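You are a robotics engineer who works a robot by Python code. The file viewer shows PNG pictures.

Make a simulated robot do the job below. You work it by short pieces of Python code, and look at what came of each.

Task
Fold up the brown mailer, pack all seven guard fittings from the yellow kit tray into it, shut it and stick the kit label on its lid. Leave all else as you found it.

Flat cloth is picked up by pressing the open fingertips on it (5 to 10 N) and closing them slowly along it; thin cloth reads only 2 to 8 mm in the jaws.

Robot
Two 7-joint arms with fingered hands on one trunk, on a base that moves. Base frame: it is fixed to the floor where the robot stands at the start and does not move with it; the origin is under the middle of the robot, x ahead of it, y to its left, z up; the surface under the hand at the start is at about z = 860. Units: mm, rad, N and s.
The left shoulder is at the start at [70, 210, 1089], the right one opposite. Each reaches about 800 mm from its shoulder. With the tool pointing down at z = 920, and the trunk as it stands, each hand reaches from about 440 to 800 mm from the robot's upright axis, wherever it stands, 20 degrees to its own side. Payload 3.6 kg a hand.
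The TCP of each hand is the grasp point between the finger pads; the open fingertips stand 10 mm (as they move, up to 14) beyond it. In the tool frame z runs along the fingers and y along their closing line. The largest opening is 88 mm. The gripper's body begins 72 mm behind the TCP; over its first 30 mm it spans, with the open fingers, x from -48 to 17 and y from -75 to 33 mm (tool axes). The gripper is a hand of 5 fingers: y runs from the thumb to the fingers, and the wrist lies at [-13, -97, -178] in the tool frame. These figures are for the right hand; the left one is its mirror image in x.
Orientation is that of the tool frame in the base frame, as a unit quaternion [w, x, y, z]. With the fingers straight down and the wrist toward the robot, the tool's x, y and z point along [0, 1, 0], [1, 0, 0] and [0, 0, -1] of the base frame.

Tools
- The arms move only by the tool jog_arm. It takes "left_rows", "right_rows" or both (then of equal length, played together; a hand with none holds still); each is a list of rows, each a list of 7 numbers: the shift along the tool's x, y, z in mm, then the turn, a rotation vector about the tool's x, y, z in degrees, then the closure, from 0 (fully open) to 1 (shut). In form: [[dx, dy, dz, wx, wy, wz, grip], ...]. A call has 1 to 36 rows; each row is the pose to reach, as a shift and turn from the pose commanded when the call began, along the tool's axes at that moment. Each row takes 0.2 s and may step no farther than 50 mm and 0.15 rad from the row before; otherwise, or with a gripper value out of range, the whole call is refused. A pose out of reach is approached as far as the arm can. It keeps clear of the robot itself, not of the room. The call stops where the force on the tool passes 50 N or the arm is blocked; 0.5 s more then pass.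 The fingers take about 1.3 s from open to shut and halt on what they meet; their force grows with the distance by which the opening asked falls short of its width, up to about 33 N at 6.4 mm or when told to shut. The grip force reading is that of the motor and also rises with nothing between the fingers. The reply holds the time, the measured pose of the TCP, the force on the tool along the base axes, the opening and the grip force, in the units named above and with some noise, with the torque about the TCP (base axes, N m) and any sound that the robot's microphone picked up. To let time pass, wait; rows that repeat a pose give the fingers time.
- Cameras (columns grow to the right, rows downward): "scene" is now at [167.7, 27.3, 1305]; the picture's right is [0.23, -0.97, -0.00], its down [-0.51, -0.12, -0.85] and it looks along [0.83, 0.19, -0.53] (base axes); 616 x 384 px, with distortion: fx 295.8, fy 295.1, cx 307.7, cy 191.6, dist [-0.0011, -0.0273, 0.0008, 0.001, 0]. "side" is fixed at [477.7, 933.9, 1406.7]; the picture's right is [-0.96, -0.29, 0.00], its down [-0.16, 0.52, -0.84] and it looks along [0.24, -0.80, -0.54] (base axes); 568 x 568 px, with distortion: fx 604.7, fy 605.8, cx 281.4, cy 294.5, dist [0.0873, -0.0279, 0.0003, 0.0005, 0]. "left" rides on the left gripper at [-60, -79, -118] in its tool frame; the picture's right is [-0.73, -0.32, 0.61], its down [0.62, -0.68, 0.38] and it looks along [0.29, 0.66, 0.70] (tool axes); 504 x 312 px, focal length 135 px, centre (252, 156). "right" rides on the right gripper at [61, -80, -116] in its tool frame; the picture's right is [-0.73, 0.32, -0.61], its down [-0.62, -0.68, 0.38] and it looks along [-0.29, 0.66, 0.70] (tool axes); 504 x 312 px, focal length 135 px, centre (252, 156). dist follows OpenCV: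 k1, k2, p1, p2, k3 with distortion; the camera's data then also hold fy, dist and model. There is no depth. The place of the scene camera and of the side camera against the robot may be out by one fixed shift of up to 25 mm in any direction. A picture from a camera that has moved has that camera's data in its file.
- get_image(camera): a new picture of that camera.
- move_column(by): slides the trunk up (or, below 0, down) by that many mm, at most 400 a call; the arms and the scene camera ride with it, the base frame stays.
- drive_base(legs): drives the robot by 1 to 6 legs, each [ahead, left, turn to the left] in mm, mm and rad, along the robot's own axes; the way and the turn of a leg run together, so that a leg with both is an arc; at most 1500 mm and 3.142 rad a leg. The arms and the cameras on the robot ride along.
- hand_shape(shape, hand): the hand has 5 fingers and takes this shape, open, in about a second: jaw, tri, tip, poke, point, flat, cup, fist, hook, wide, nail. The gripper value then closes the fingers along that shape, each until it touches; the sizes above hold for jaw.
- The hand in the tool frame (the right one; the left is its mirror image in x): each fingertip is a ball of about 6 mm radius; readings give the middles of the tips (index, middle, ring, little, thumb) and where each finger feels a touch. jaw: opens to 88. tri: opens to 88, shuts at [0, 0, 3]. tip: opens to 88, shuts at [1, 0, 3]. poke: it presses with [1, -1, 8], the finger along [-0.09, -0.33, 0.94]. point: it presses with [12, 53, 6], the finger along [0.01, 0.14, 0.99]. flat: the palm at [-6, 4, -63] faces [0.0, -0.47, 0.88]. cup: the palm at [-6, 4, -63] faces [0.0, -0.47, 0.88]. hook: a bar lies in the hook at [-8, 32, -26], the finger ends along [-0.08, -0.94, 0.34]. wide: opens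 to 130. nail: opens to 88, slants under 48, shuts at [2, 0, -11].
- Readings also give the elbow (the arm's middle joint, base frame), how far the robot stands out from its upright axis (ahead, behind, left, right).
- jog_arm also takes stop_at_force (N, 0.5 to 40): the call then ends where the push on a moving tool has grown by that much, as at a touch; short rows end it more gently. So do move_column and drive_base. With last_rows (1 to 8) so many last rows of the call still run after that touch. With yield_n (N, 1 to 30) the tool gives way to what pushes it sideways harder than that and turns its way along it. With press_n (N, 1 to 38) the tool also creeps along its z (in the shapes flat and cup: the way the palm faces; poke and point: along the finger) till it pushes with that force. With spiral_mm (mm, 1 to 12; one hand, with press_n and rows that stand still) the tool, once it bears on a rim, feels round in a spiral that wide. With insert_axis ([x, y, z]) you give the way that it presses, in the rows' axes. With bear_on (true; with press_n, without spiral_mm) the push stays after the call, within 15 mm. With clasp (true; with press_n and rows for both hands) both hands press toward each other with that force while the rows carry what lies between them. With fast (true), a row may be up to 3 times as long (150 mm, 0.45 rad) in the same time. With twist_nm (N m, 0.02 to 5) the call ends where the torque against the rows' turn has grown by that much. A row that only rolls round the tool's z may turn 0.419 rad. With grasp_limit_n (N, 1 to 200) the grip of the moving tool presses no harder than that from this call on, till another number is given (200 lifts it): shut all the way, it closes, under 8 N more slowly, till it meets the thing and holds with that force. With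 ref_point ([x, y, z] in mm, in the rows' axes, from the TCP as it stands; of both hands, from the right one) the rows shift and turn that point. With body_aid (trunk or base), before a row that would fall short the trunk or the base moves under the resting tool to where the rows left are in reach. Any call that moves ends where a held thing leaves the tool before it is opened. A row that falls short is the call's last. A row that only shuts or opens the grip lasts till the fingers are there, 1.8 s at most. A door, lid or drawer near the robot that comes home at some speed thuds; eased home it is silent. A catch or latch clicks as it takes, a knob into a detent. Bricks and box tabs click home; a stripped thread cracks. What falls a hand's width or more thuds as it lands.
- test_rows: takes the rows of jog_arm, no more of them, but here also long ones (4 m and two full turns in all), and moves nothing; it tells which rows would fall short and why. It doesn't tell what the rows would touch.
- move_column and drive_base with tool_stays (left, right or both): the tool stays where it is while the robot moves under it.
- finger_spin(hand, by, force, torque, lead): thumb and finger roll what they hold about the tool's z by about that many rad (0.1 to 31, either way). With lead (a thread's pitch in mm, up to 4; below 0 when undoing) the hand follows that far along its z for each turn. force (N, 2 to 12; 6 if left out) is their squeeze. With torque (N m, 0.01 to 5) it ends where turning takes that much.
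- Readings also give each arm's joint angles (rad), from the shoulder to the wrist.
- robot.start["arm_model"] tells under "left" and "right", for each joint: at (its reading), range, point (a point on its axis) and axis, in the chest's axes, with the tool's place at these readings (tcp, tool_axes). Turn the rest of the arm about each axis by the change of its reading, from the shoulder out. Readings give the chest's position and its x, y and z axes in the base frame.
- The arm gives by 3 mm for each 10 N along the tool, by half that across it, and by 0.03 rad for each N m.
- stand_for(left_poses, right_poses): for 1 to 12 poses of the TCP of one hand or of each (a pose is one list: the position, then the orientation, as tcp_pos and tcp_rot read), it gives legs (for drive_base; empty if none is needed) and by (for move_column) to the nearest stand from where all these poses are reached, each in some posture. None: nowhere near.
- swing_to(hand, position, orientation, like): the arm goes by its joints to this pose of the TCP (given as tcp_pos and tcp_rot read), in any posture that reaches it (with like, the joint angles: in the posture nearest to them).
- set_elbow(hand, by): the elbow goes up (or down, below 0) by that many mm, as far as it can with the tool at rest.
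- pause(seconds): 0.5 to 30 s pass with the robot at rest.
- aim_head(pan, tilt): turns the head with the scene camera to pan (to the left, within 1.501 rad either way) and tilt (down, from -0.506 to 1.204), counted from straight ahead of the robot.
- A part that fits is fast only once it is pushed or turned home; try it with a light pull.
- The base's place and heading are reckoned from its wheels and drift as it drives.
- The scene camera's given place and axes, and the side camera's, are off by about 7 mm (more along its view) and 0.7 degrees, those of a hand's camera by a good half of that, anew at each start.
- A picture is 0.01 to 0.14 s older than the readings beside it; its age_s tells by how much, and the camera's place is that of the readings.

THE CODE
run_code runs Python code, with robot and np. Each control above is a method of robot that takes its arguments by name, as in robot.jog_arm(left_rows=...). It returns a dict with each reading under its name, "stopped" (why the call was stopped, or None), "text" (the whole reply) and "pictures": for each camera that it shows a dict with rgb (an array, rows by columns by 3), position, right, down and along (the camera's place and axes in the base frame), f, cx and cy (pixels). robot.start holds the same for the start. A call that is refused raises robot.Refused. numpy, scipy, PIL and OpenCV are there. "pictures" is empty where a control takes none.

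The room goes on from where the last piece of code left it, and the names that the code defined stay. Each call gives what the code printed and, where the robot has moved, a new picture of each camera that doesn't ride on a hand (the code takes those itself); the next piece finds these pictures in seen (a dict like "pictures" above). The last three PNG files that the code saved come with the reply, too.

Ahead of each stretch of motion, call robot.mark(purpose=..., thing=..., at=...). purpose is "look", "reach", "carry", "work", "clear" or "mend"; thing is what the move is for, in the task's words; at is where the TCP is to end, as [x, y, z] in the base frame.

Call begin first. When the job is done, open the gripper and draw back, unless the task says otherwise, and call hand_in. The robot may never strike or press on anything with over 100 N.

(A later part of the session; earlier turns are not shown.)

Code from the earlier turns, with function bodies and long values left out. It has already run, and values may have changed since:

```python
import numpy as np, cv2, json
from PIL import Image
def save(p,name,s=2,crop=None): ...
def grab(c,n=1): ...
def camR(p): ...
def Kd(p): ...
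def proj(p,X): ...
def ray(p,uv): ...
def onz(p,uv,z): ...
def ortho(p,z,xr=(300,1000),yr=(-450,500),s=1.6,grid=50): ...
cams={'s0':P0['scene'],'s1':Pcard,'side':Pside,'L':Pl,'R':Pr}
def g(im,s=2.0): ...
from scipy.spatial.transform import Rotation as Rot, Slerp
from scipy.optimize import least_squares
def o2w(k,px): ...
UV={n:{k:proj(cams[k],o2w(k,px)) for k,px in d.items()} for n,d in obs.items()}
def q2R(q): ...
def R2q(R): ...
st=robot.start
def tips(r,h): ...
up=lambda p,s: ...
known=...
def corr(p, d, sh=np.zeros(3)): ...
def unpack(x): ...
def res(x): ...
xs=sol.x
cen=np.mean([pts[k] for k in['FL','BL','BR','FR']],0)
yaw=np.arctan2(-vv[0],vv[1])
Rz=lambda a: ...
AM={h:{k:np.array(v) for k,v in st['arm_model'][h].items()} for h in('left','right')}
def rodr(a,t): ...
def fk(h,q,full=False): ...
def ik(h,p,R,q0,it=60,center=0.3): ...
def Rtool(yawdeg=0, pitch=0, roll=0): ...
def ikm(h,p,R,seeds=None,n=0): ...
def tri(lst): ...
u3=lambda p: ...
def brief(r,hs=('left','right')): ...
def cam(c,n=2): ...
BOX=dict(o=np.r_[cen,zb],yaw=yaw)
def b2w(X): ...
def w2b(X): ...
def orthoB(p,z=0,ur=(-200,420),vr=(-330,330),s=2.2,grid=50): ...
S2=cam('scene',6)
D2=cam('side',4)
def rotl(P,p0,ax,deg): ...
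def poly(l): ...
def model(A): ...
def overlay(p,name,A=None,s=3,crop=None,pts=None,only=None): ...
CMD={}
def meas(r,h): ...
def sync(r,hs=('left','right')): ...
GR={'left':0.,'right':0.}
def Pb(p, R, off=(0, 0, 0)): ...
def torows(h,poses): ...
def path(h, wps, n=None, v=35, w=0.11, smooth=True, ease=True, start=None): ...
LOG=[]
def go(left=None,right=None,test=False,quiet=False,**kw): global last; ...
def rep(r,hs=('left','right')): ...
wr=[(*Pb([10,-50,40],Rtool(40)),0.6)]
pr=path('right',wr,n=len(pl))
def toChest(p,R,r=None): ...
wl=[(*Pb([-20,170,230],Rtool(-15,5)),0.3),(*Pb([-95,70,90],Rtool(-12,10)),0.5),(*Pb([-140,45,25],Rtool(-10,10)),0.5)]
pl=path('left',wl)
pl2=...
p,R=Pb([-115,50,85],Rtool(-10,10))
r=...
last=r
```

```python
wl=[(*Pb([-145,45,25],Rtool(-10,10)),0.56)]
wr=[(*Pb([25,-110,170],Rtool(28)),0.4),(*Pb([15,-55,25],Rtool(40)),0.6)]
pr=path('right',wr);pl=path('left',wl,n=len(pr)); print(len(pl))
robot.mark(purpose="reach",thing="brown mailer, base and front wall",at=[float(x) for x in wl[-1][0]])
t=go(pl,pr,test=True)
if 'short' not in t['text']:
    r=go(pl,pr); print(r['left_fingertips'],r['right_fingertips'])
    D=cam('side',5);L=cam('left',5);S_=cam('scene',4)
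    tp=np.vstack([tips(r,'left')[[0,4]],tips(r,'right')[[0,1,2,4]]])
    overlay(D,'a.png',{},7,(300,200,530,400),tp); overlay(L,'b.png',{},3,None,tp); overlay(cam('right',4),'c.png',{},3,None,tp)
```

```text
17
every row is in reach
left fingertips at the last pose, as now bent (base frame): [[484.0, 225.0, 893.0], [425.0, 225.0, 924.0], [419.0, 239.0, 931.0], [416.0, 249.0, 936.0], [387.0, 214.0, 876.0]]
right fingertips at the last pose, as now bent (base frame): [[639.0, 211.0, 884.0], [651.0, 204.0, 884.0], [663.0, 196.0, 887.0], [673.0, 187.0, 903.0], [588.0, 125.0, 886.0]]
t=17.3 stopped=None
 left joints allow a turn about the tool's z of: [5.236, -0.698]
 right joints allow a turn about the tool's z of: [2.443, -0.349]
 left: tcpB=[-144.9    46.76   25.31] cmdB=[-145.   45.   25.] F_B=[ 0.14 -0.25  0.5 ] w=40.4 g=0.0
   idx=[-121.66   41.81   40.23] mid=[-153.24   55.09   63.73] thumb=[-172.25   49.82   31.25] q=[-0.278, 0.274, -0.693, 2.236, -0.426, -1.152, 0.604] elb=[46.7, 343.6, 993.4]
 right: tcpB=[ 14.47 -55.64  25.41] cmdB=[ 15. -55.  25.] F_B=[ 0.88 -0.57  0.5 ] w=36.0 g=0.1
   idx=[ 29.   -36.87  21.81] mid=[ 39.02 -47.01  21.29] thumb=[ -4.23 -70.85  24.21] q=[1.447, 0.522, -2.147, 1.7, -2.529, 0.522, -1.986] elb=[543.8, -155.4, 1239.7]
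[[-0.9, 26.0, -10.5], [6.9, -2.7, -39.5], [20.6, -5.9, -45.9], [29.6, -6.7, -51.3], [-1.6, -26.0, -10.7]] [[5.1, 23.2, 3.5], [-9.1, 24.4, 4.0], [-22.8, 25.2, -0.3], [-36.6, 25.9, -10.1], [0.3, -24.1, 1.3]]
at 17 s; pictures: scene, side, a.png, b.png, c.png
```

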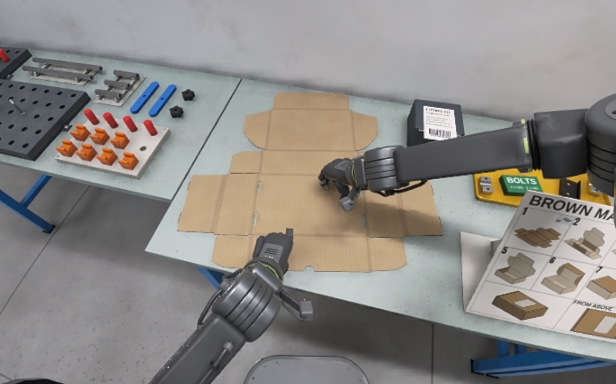

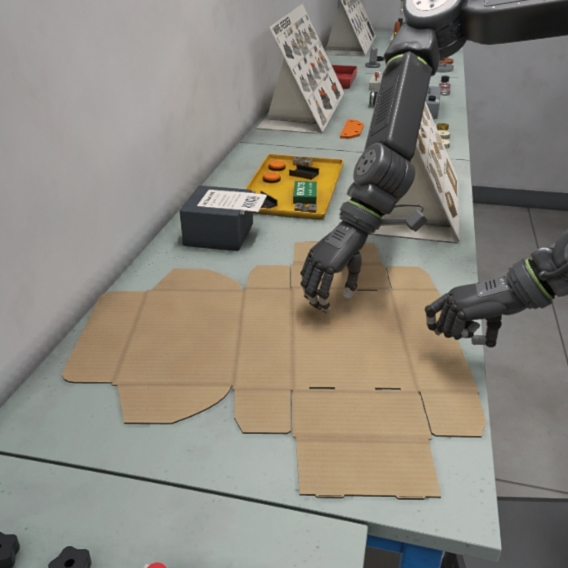

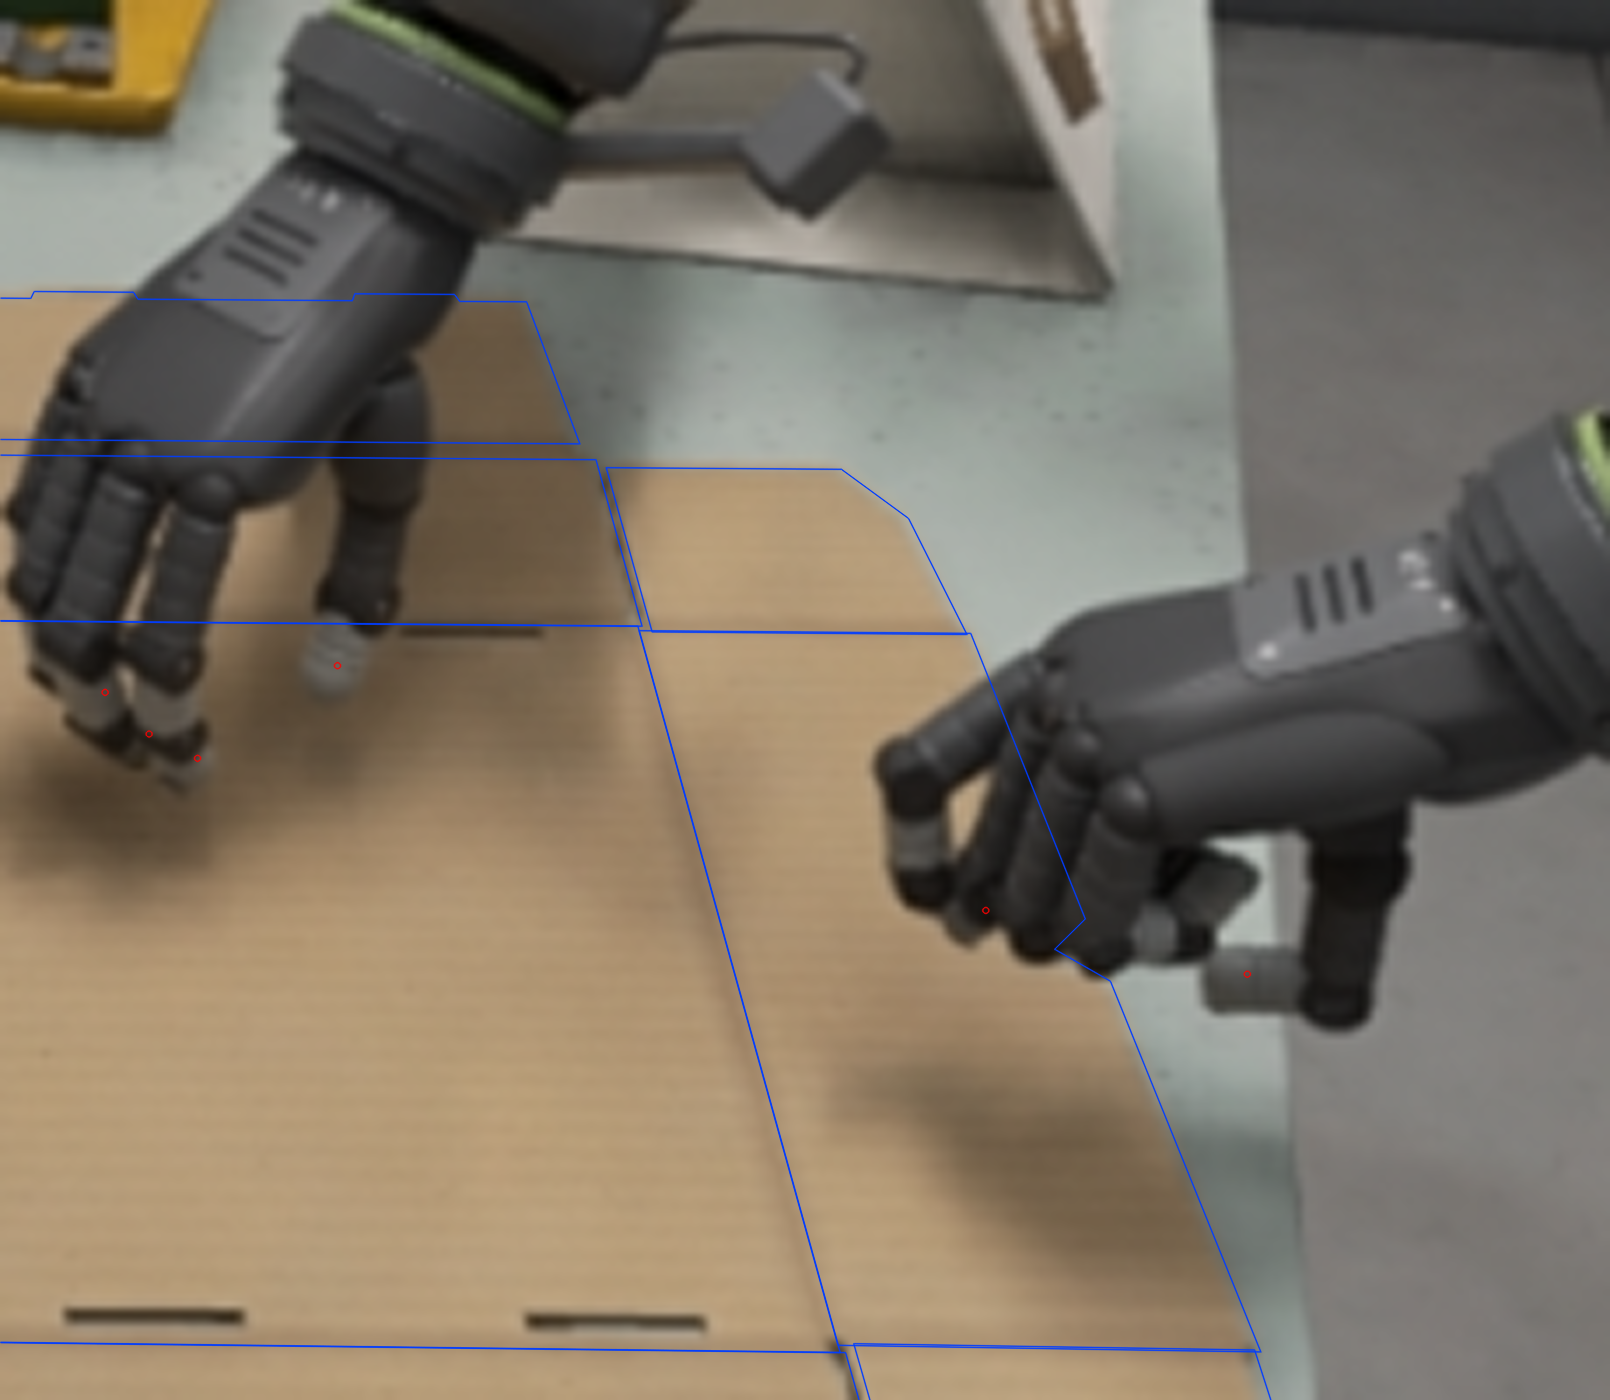

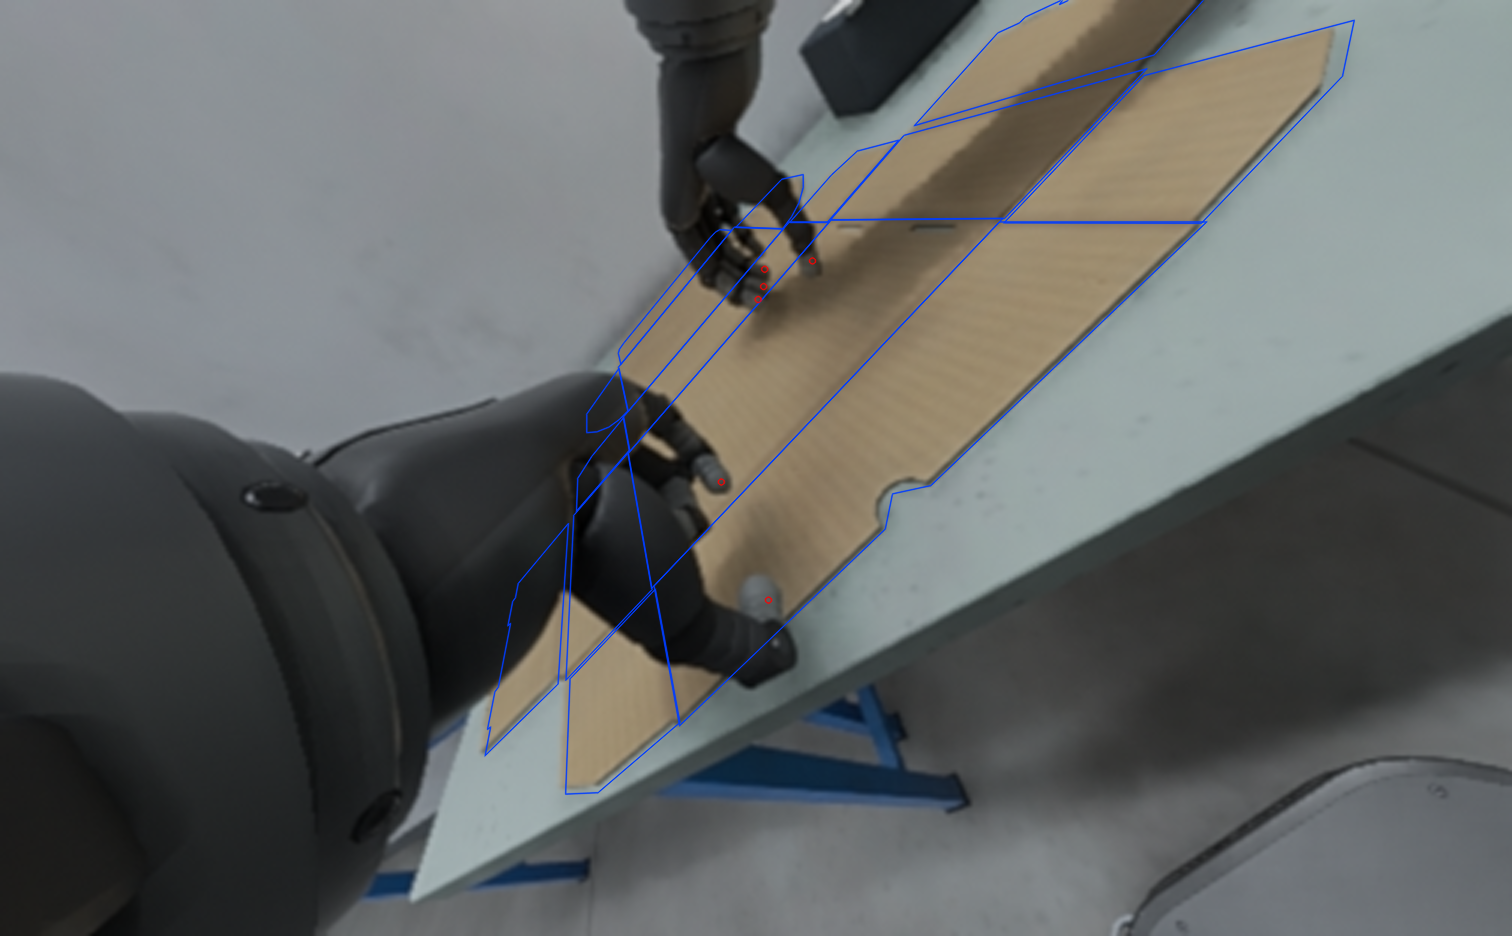

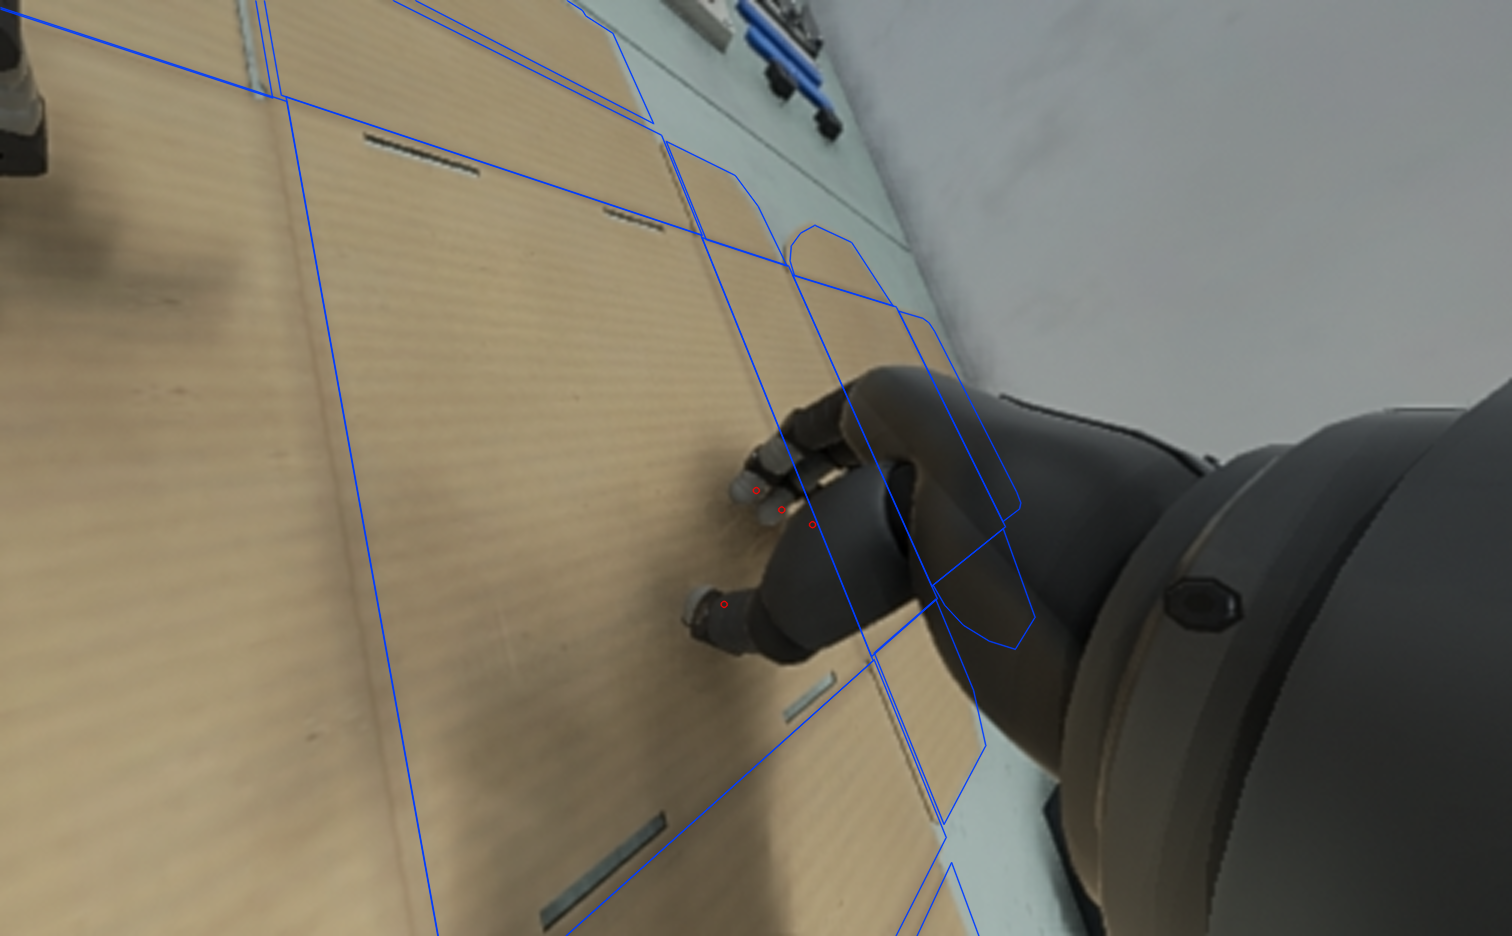

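```python
robot.mark(purpose="work",thing="brown mailer, hold the base down",at=[float(x) for x in b2w([15,-55,10])])
pr=path('right',[(*Pb([15,-55,14],Rtool(40)),0.6)],n=2)
pr=pr+[pr[-1]]*6
r=go(None,pr,press_n=14,bear_on=True); print(r['text'])
```

```text
t=19.2 stopped=None
 left_mean force: [-0.04, -0.29, -0.05]
 right_mean force: [1.58, -1.45, 17.71]
 right_still pressing with: 14
 right_touch: [[8.0, 23.4, 9.7], [-8.3, 22.5, 10.4], -, -, [3.2, -27.5, 9.9]]
 right joints allow a turn about the tool's z of: [2.443, -0.349]
 right: tcpB=[ 15.14 -54.06  11.41] cmdB=[ 15.06 -53.83   7.  ] F_B=[ 0.47 -1.6  14.7 ] w=33.6 g=0.1
   idx=[ 29.7  -35.32   7.81] mid=[ 38.69 -46.45   8.6 ] thumb=[ -3.35 -68.77   8.01] q=[1.408, 0.508, -2.14, 1.656, -2.548, 0.503, -1.986] elb=[545.2, -149.8, 1225.2]
time_s: 19.2
left_tcp_pos: [434.7, 220.2, 886.0]
left_tcp_rot: [0.058, 0.664, 0.743, 0.067]
left_contact_force: [-0.5, -0.1, 0.1]
left_mean force: [-0.04, -0.29, -0.05]
left_torque: [0.01, 0.02, -0.02]
left_width: 40.4
left_grasp_force: 0.1
left_shape: nail
left_fingertips: [[-0.9, 26.0, -10.5], [6.9, -2.7, -39.5], [20.6, -5.9, -45.9], [29.6, -6.7, -51.3], [-1.6, -26.0, -10.7]]
left_joint angles: [-0.276, 0.272, -0.691, 2.234, -0.424, -1.154, 0.604]
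left_elbow: [48.7, 344.1, 991.9]
right_tcp_pos: [617.0, 168.2, 873.0]
right_tcp_rot: [-0.001, 0.293, 0.956, -0.002]
right_contact_force: [0.9, -1.4, 14.7]
right_mean force: [1.58, -1.45, 17.71]
right_still pressing with: 14
right_torque: [-0.07, 0.12, -0.06]
right_width: 33.6
right_grasp_force: 0.1
right_shape: jaw
right_fingertips: [[5.1, 23.2, 3.5], [-9.2, 23.0, 2.7], [-22.8, 25.2, -0.3], [-36.6, 25.9, -10.1], [0.5, -23.6, 3.5]]
right_touch: [[8.0, 23.4, 9.7], [-8.3, 22.5, 10.4], -, -, [3.2, -27.5, 9.9]]
right_joint angles: [1.408, 0.508, -2.14, 1.656, -2.548, 0.503, -1.986]
right_elbow: [545.2, -149.8, 1225.2]
right joints allow a turn about the tool's z of: [2.443, -0.349]
trunk travel left (down, up): [-824.0, 116.0]
robot x, y, heading: [118.9, 75.3, 0.284]
stands out: [565.0, 267.0, 345.0, 415.0]
chest position: [117.7, 76.4, 1287.4]
chest axes: [[0.9599, 0.2805, -0.0003], [-0.2805, 0.9599, 0.0003], [0.0004, -0.0002, 1.0]]
head pan, tilt: [0.002, 0.979]
at 19 s; pictures: scene, side
```

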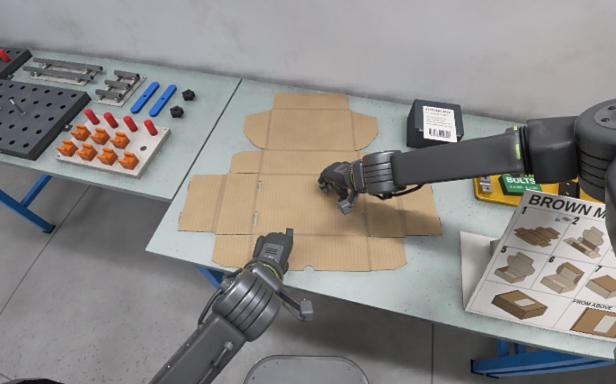

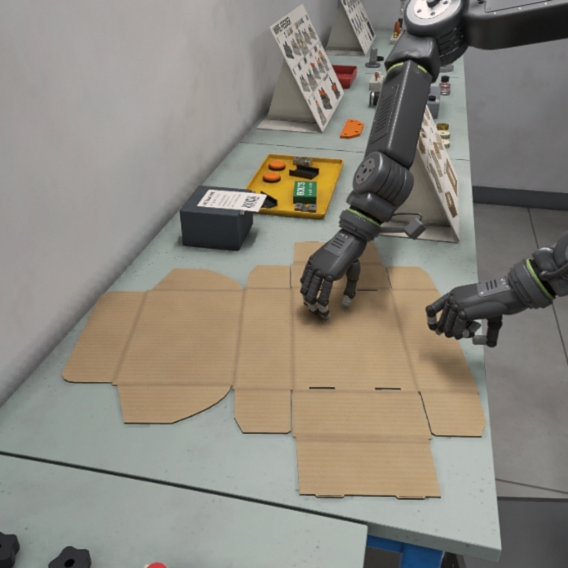

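```python
Rr0=cam('right',4)  # (right hand now pressing)
rprev=LOG[-2]
sideraw=D2['raw']
MP={'FL':(-83.5,127),'BL':(83.5,127),'BR':(83.5,-127),'FR':(-83.5,-127),'sRB':(43.5,-121.7),'sRF':(-43.5,-121.7),'sLB':(43.5,121.7),'sLF':(-43.5,121.7),
'riF':(-76,-290.5),'riB':(76,-290.5),'reF':(-143.5,-202),'rdN':(231,-186.5),'rdF':(289.5,-186.5),'liF':(-76,290.5),'leF':(-143.5,202),'fwL':(-160,125),'leB':(143.5,202),'lidR':(161,-124.5)}
save(S2,'a.png',5,(160,80,460,290)); save(Rr0,'b.png',3); save(L,'c.png',6,(150,120,380,290))
```

```text
at 19 s; pictures: a.png, b.png, c.png
```

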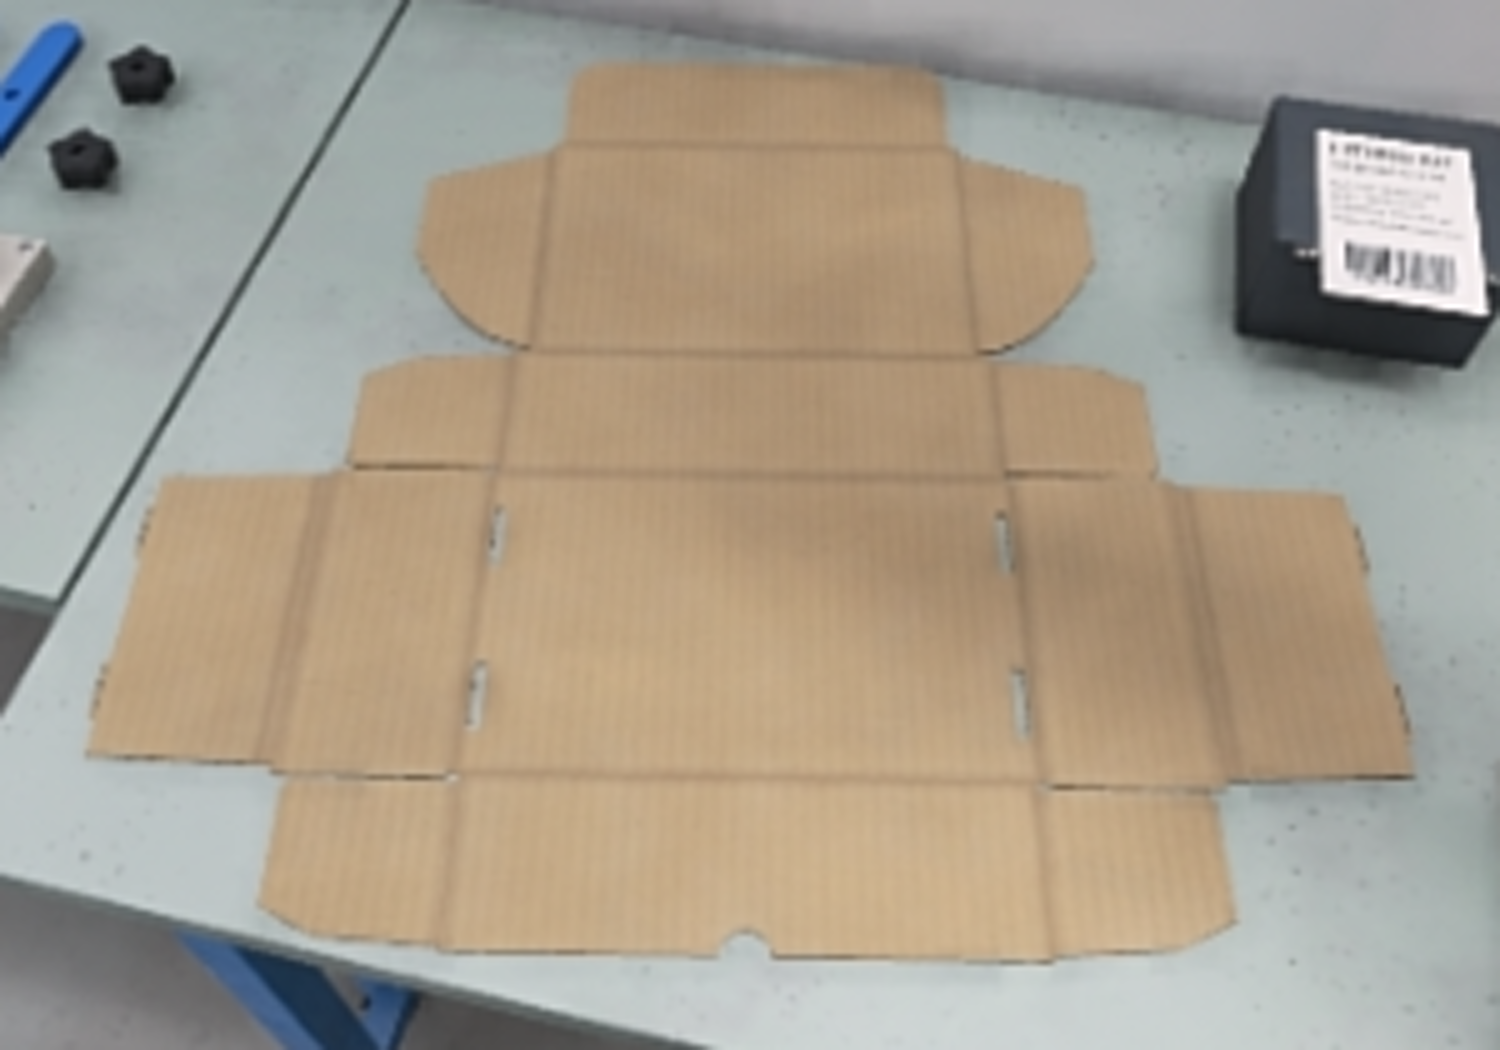

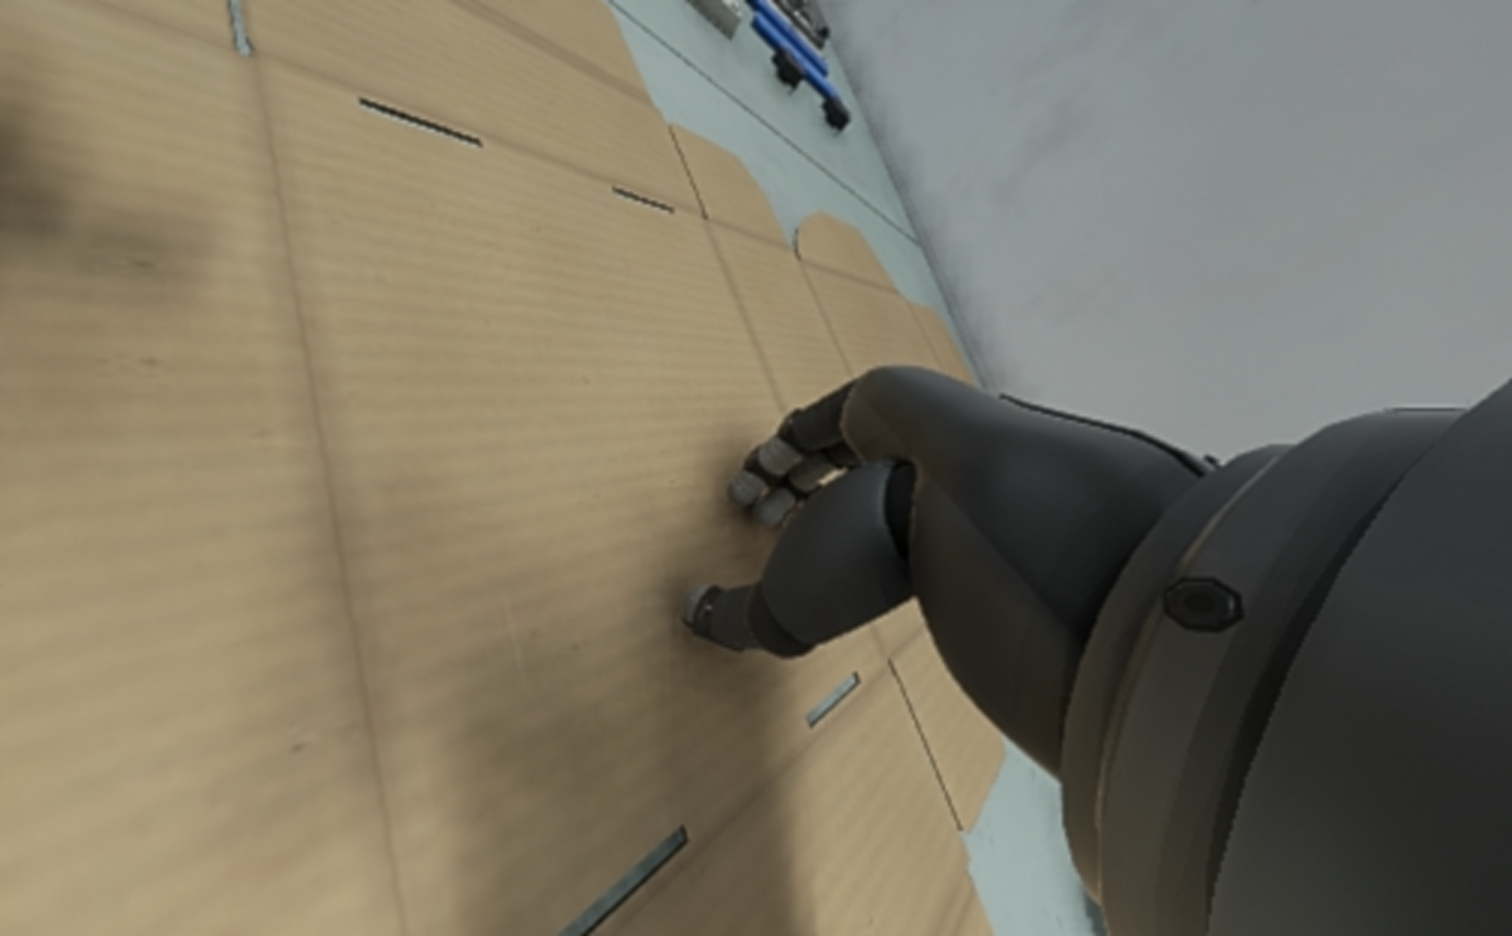

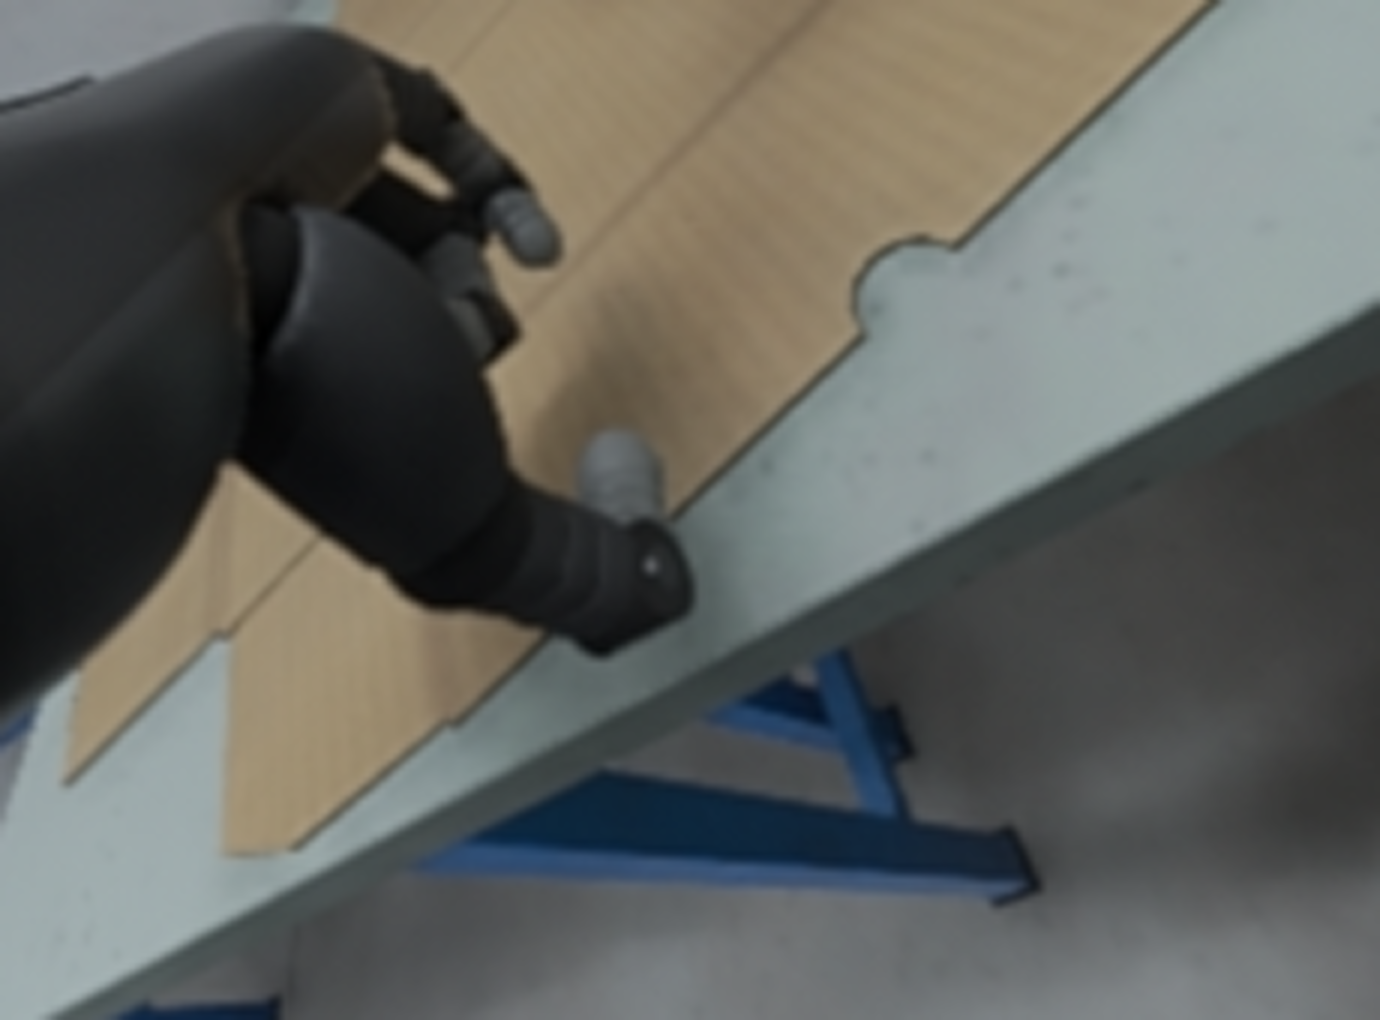

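```python
MP.update({'noR':(-160,-11),'noL':(-160,11),'fwR':(-160,-125),'liB':(76,290.5),'reB':(143.5,-202),'ldN':(231,186.5),'ldF':(289.5,186.5),'leF2':(-156,178),'reF2':(-156,-178),'tuR':(321,-112),
 'sLF0':(-60,121.7),'sLF1':(-27,121.7),'sLB0':(27,121.7),'sLB1':(60,121.7),'sRB0':(27,-121.7),'sRB1':(60,-121.7),'sRF1':(-27,-121.7)})
c5=lambda p:up(p,5)+(160,80); c6=lambda p:up(p,6)+(150,120); c7=lambda p:up(p,7)+(300,200)
ob1=[('scene',S2['raw'],{k:c5(v) for k,v in dict(FL=(457,776),BL=(497,467),BR=(1007,473),FR=(1042,786),sLB=(497,535),sLF=(477,695),sRB=(1006,542),sRF=(1021,704),liF=(88,753),liB=(163,478),riF=(1413,775),riB=(1342,494),leF=(258,903),reF=(1237,921),leB=(363,378),reB=(1142,383),rdN=(1095,260),rdF=(1084,187),ldN=(417,251),ldF=(430,181),noL=(717,955),noR=(773,956),fwL=(440,950),fwR=(1053,960)).items()}),
('left',L['raw'],{**{k:c6(v) for k,v in dict(noR=(957,245),noL=(863,335),fwL=(457,723),leF=(225,853),leF2=(291,850),liF=(66,780)).items()},**{k:u3(v) for k,v in dict(fwR=(1195,218),reF2=(1318,86),reF=(1333,27),sRF=(933,228),sRB=(850,226)).items()}}),
('right',Rr0['raw'],{k:u3(v) for k,v in dict(sLF0=(360,102),sLF1=(481,145),sLB0=(613,190),sLB1=(673,211),sRB0=(809,722),sRB1=(857,677),sRF1=(685,833),FL=(246,53),BL=(706,218),BR=(889,661)).items()})]
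known1=[('left',L['raw'],tips(rprev,'left')[4],c6((620,468))),('left',L['raw'],tips(rprev,'left')[0],c6((535,242))),
 ('right',Rr0['raw'],tips(last,'right')[0],u3((744,490))),('right',Rr0['raw'],tips(last,'right')[1],u3((769,512))),
 ('left',L['raw'],tips(rprev,'right')[4],u3((811,264))),
 ('side',D['raw'],tips(rprev,'left')[4],c7((1238,980))),('side',D['raw'],tips(rprev,'right')[4],c7((331,668)))]
known0=[(k,X,uv) for k,X,uv in known]+[('L',tips(st,'left')[4],u3((812,684))),('R',tips(st,'right')[4],u3((660,703)))]
mn=list(MP); MP0=np.array([MP[k] for k in mn],float)
def unp(x):
    cal={'scene':(x[0:6],x[24:27]),'side':(x[6:12],x[27:30]),'left':(x[12:18],np.zeros(3)),'right':(x[18:24],np.zeros(3))}
    return cal,x[30:33],x[33:36],dict(zip(mn,x[36:].reshape(-1,2)))
kk={'s0':'scene','s1':'scene','side':'side','L':'left','R':'right'}
def res2(x,verbose=False):
    cal,b0,b1,mp=unp(x); e=[]
    W=lambda b,n:Rz(b[2])@np.r_[mp[n],0]+np.r_[b[:2],863]
    C0={k:corr(cams[k],*cal[kk[k]]) for k in cams}
    for n,d in UV.items():
        for k,uv in d.items(): e+=list((proj(C0[k],W(b0,n))-uv)/0.5)
    for k,X,uv in known0: e+=list((proj(C0[k],X)-uv)/1.2)
    for c,p,d in ob1:
        q=corr(p,*cal[c])
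        for n,uv in d.items(): e+=list((proj(q,W(b1,n))-uv)/0.5)
    for c,p,X,uv in known1:
        if c=='side': X=Rz(b0[2]-b1[2])@(X-np.r_[b1[:2],0])+np.r_[b0[:2],0]
        rr=proj(corr(p,*cal[c]),X)-uv; e+=list(rr/0.8)
        if verbose: print(c,rr)
    e+=list(x[:30]/np.r_[[4,4,7,.008,.008,.008]*2,[2.5,2.5,4,.005,.005,.005]*2,[12]*6])
    e+=list((b1-b0)/[3,3,.005]); e+=list((x[36:]-MP0.ravel())/1.0)
    return np.array(e)
x0=np.r_[xs[:30],cen,yaw,cen,yaw,MP0.ravel()]
sol=least_squares(res2,x0,x_scale=np.r_[[1,1,1,.002,.002,.002]*4,np.ones(6),1,1,.002,1,1,.002,np.ones(MP0.size)],loss='soft_l1')
x2=sol.x; cal,b0,b1,mp=unp(x2); res2(x2,True)
print(sol.cost,x2[:24].reshape(4,6)*[1,1,1,57,57,57],x2[24:30],b0,b1,np.degrees([b0[2],b1[2]]))
print({k:list(v.round(1)) for k,v in mp.items()})
CAL=cal
BOX=dict(o=np.r_[b1[:2],863.],yaw=b1[2])
ODO=dict(R=Rz(b1[2]-b0[2]),t=np.r_[b1[:2],0]-Rz(b1[2]-b0[2])@np.r_[b0[:2],0])  # start world -> present odometry frame
def cam(c,n=2):
    p=grab(c,n); q=corr(p,*CAL[c])
    if c=='side':
        q['position']=ODO['R']@q['position']+ODO['t']
        for k in('right','down','along'): q[k]=ODO['R']@q[k]
    q['raw']=p; return q
D=cam('side',4);L=cam('left',4)
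tp=tips(last,'left')[[0,4]]
print(tri([(D,c7((1338,1000))),(L,c6((628,590)))])[0], )
ipj=tri([(D,c7((1338,1000))),(L,c6((628,590)))]); tipb=tri([(D,c7((1238,980))),(L,c6((620,468)))])
p,R=meas(last,'left'); print(R.T@(ipj[0]-p),ipj[1],R.T@(tipb[0]-p),tipb[1])
overlay(L,'a.png',{},3,None,tp)
```

```text
left [1.07 1.3 ]
left [0.34 0.32]
right [-0.98  0.8 ]
right [-0.34  0.47]
left [-0.07 -0.22]
side [ 0.01 -0.07]
side [ 0.52 -0.23]
66.07880965935709 [[-2.72  3.62 -8.77  0.65  0.37  0.93]
 [-0.01  0.82 -0.54 -0.1  -0.11  0.34]
 [ 3.36  1.45 -2.03  0.13 -0.3   0.26]
 [ 9.01 -1.48  7.81  0.58  0.02  0.13]] [  3.56  -1.9  -11.6   -1.37   5.58  -5.79] [588.53 212.46   0.28] [587.53 215.46   0.29] [16.13 16.56]
{'FL': [np.float64(-83.5), np.float64(125.9)], 'BL': [np.float64(83.0), np.float64(125.9)], 'BR': [np.float64(84.0), np.float64(-126.9)], 'FR': [np.float64(-82.8), np.float64(-127.0)], 'sRB': [np.float64(43.7), np.float64(-121.7)], 'sRF': [np.float64(-43.4), np.float64(-121.5)], 'sLB': [np.float64(43.5), np.float64(122.1)], 'sLF': [np.float64(-43.3), np.float64(121.8)], 'riF': [np.float64(-76.3), np.float64(-290.2)], 'riB': [np.float64(75.7), np.float64(-290.3)], 'reF': [np.float64(-143.1), np.float64(-201.4)], 'rdN': [np.float64(230.9), np.float64(-186.3)], 'rdF': [np.float64(289.3), np.float64(-187.0)], 'liF': [np.float64(-75.1), np.float64(290.6)], 'leF': [np.float64(-142.3), np.float64(202.1)], 'fwL': [np.float64(-160.4), np.float64(124.8)], 'leB': [np.float64(143.3), np.float64(201.9)], 'lidR': [np.float64(161.0), np.float64(-125.0)], 'noR': [np.float64(-160.9), np.float64(-11.3)], 'noL': [np.float64(-160.8), np.float64(11.4)], 'fwR': [np.float64(-159.7), np.float64(-125.2)], 'liB': [np.float64(75.6), np.float64(290.7)], 'reB': [np.float64(143.7), np.float64(-201.7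)], 'ldN': [np.float64(231.2), np.float64(186.3)], 'ldF': [np.float64(289.2), np.float64(186.4)], 'leF2': [np.float64(-155.2), np.float64(177.8)], 'reF2': [np.float64(-155.3), np.float64(-175.6)], 'tuR': [np.float64(321.2), np.float64(-111.4)], 'sLF0': [np.float64(-60.3), np.float64(121.7)], 'sLF1': [np.float64(-27.0), np.float64(121.5)], 'sLB0': [np.float64(26.3), np.float64(122.0)], 'sLB1': [np.float64(59.5), np.float64(122.0)], 'sRB0': [np.float64(27.0), np.float64(-122.4)], 'sRB1': [np.float64(59.8), np.float64(-122.0)], 'sRF1': [np.float64(-26.9), np.float64(-122.2)]}
[390.16 216.9  893.37]
[  1.74 -42.63 -15.13] [0.7, 0.7] [ -1.81 -24.74 -11.52] [0.7, 0.7]
at 19 s; pictures: a.png
```

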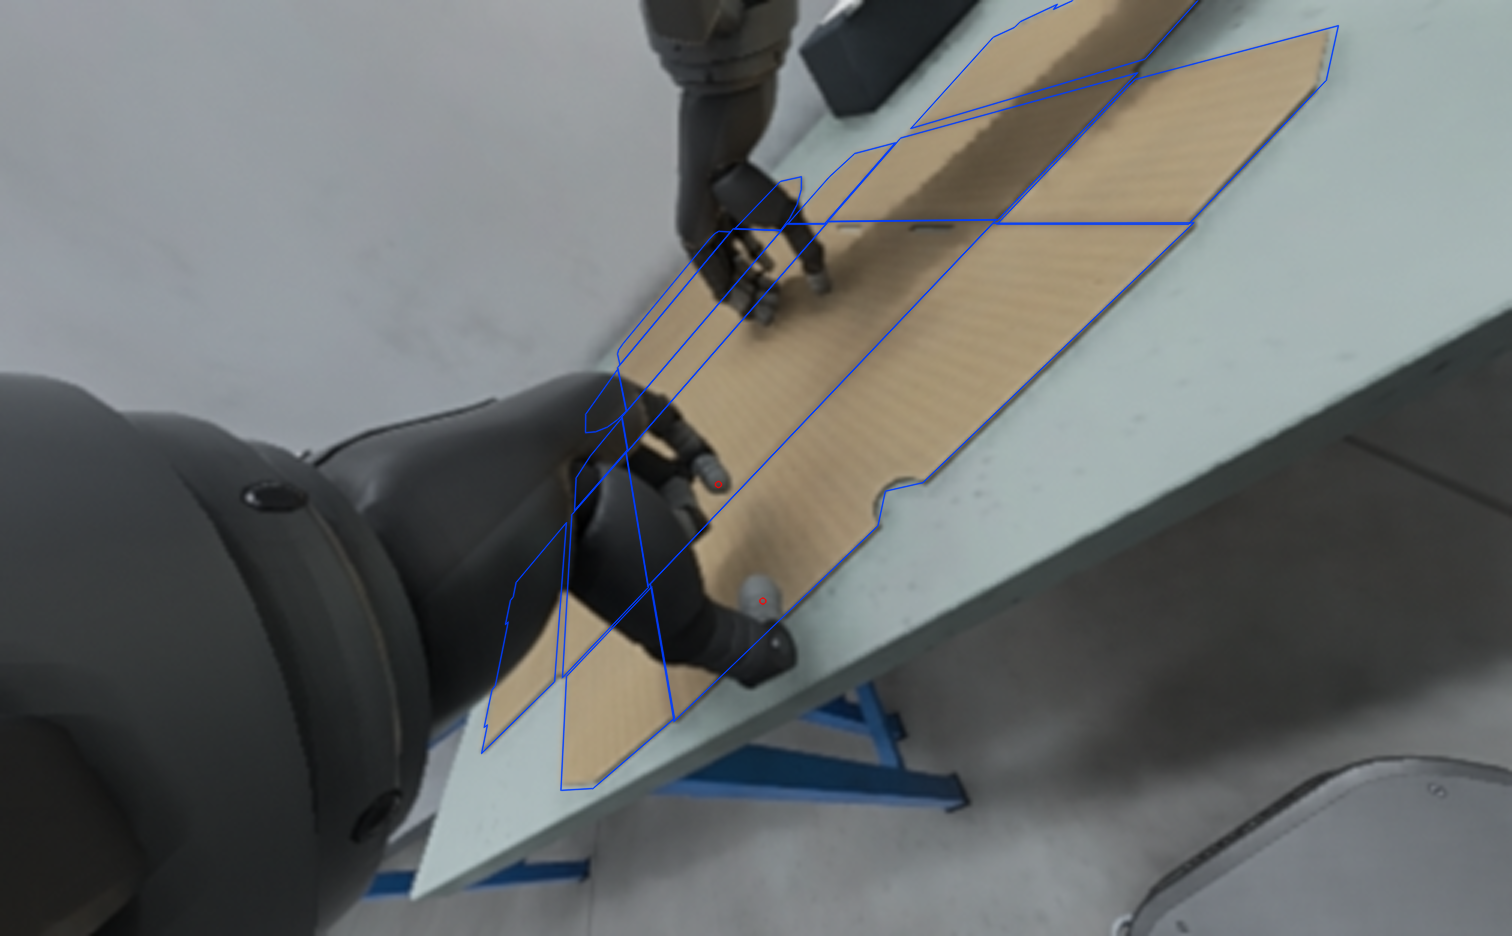

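```python
TH=np.array([-1.6,-26,-10.7])
Rf=Rtool(-8,5)
robot.mark(purpose="reach",thing="brown mailer, front wall's edge",at=[float(x) for x in Pb([-174,50,3],Rf,TH)[0]])
pl=path('left',[(*Pb([-174,50,8],Rf,TH),0.56)],n=3)
pl=pl+[pl[-1]]*4
r=go(pl,None,press_n=3)
D=cam('side',4);L=cam('left',4); overlay(D,'a.png',None,10,(410,280,520,380)); overlay(L,'b.png',None,8,(200,130,330,250))
```

```text
t=21.3 stopped=None
 left_mean force: [-0.18, -0.1, 1.53]
 left_touch: [-, -, -, -, [1.2, -26.8, -5.7]]
 right_mean force: [1.11, 0.69, 12.73]
 right_still pressing with: 14
 right_touch: [[8.4, 24.4, 10.9], [-5.5, 21.6, 10.0], -, -, [2.2, -21.5, 9.8]]
 left joints allow a turn about the tool's z of: [3.665, -0.698]
 left: tcpB=[-146.18   48.09   -5.4 ] cmdB=[-146.12   48.06   -6.63] F_B=[-0.07  0.12  4.1 ] w=39.7 g=0.1
   idx=[-121.56   43.88    7.38] mid=[-151.39   55.86   33.68] thumb=[-172.04   52.02    4.11] q=[-0.264, 0.236, -0.672, 2.143, -0.393, -1.175, 0.618] elb=[55.4, 335.8, 992.4]
at 21 s; pictures: scene, side, a.png, b.png
```

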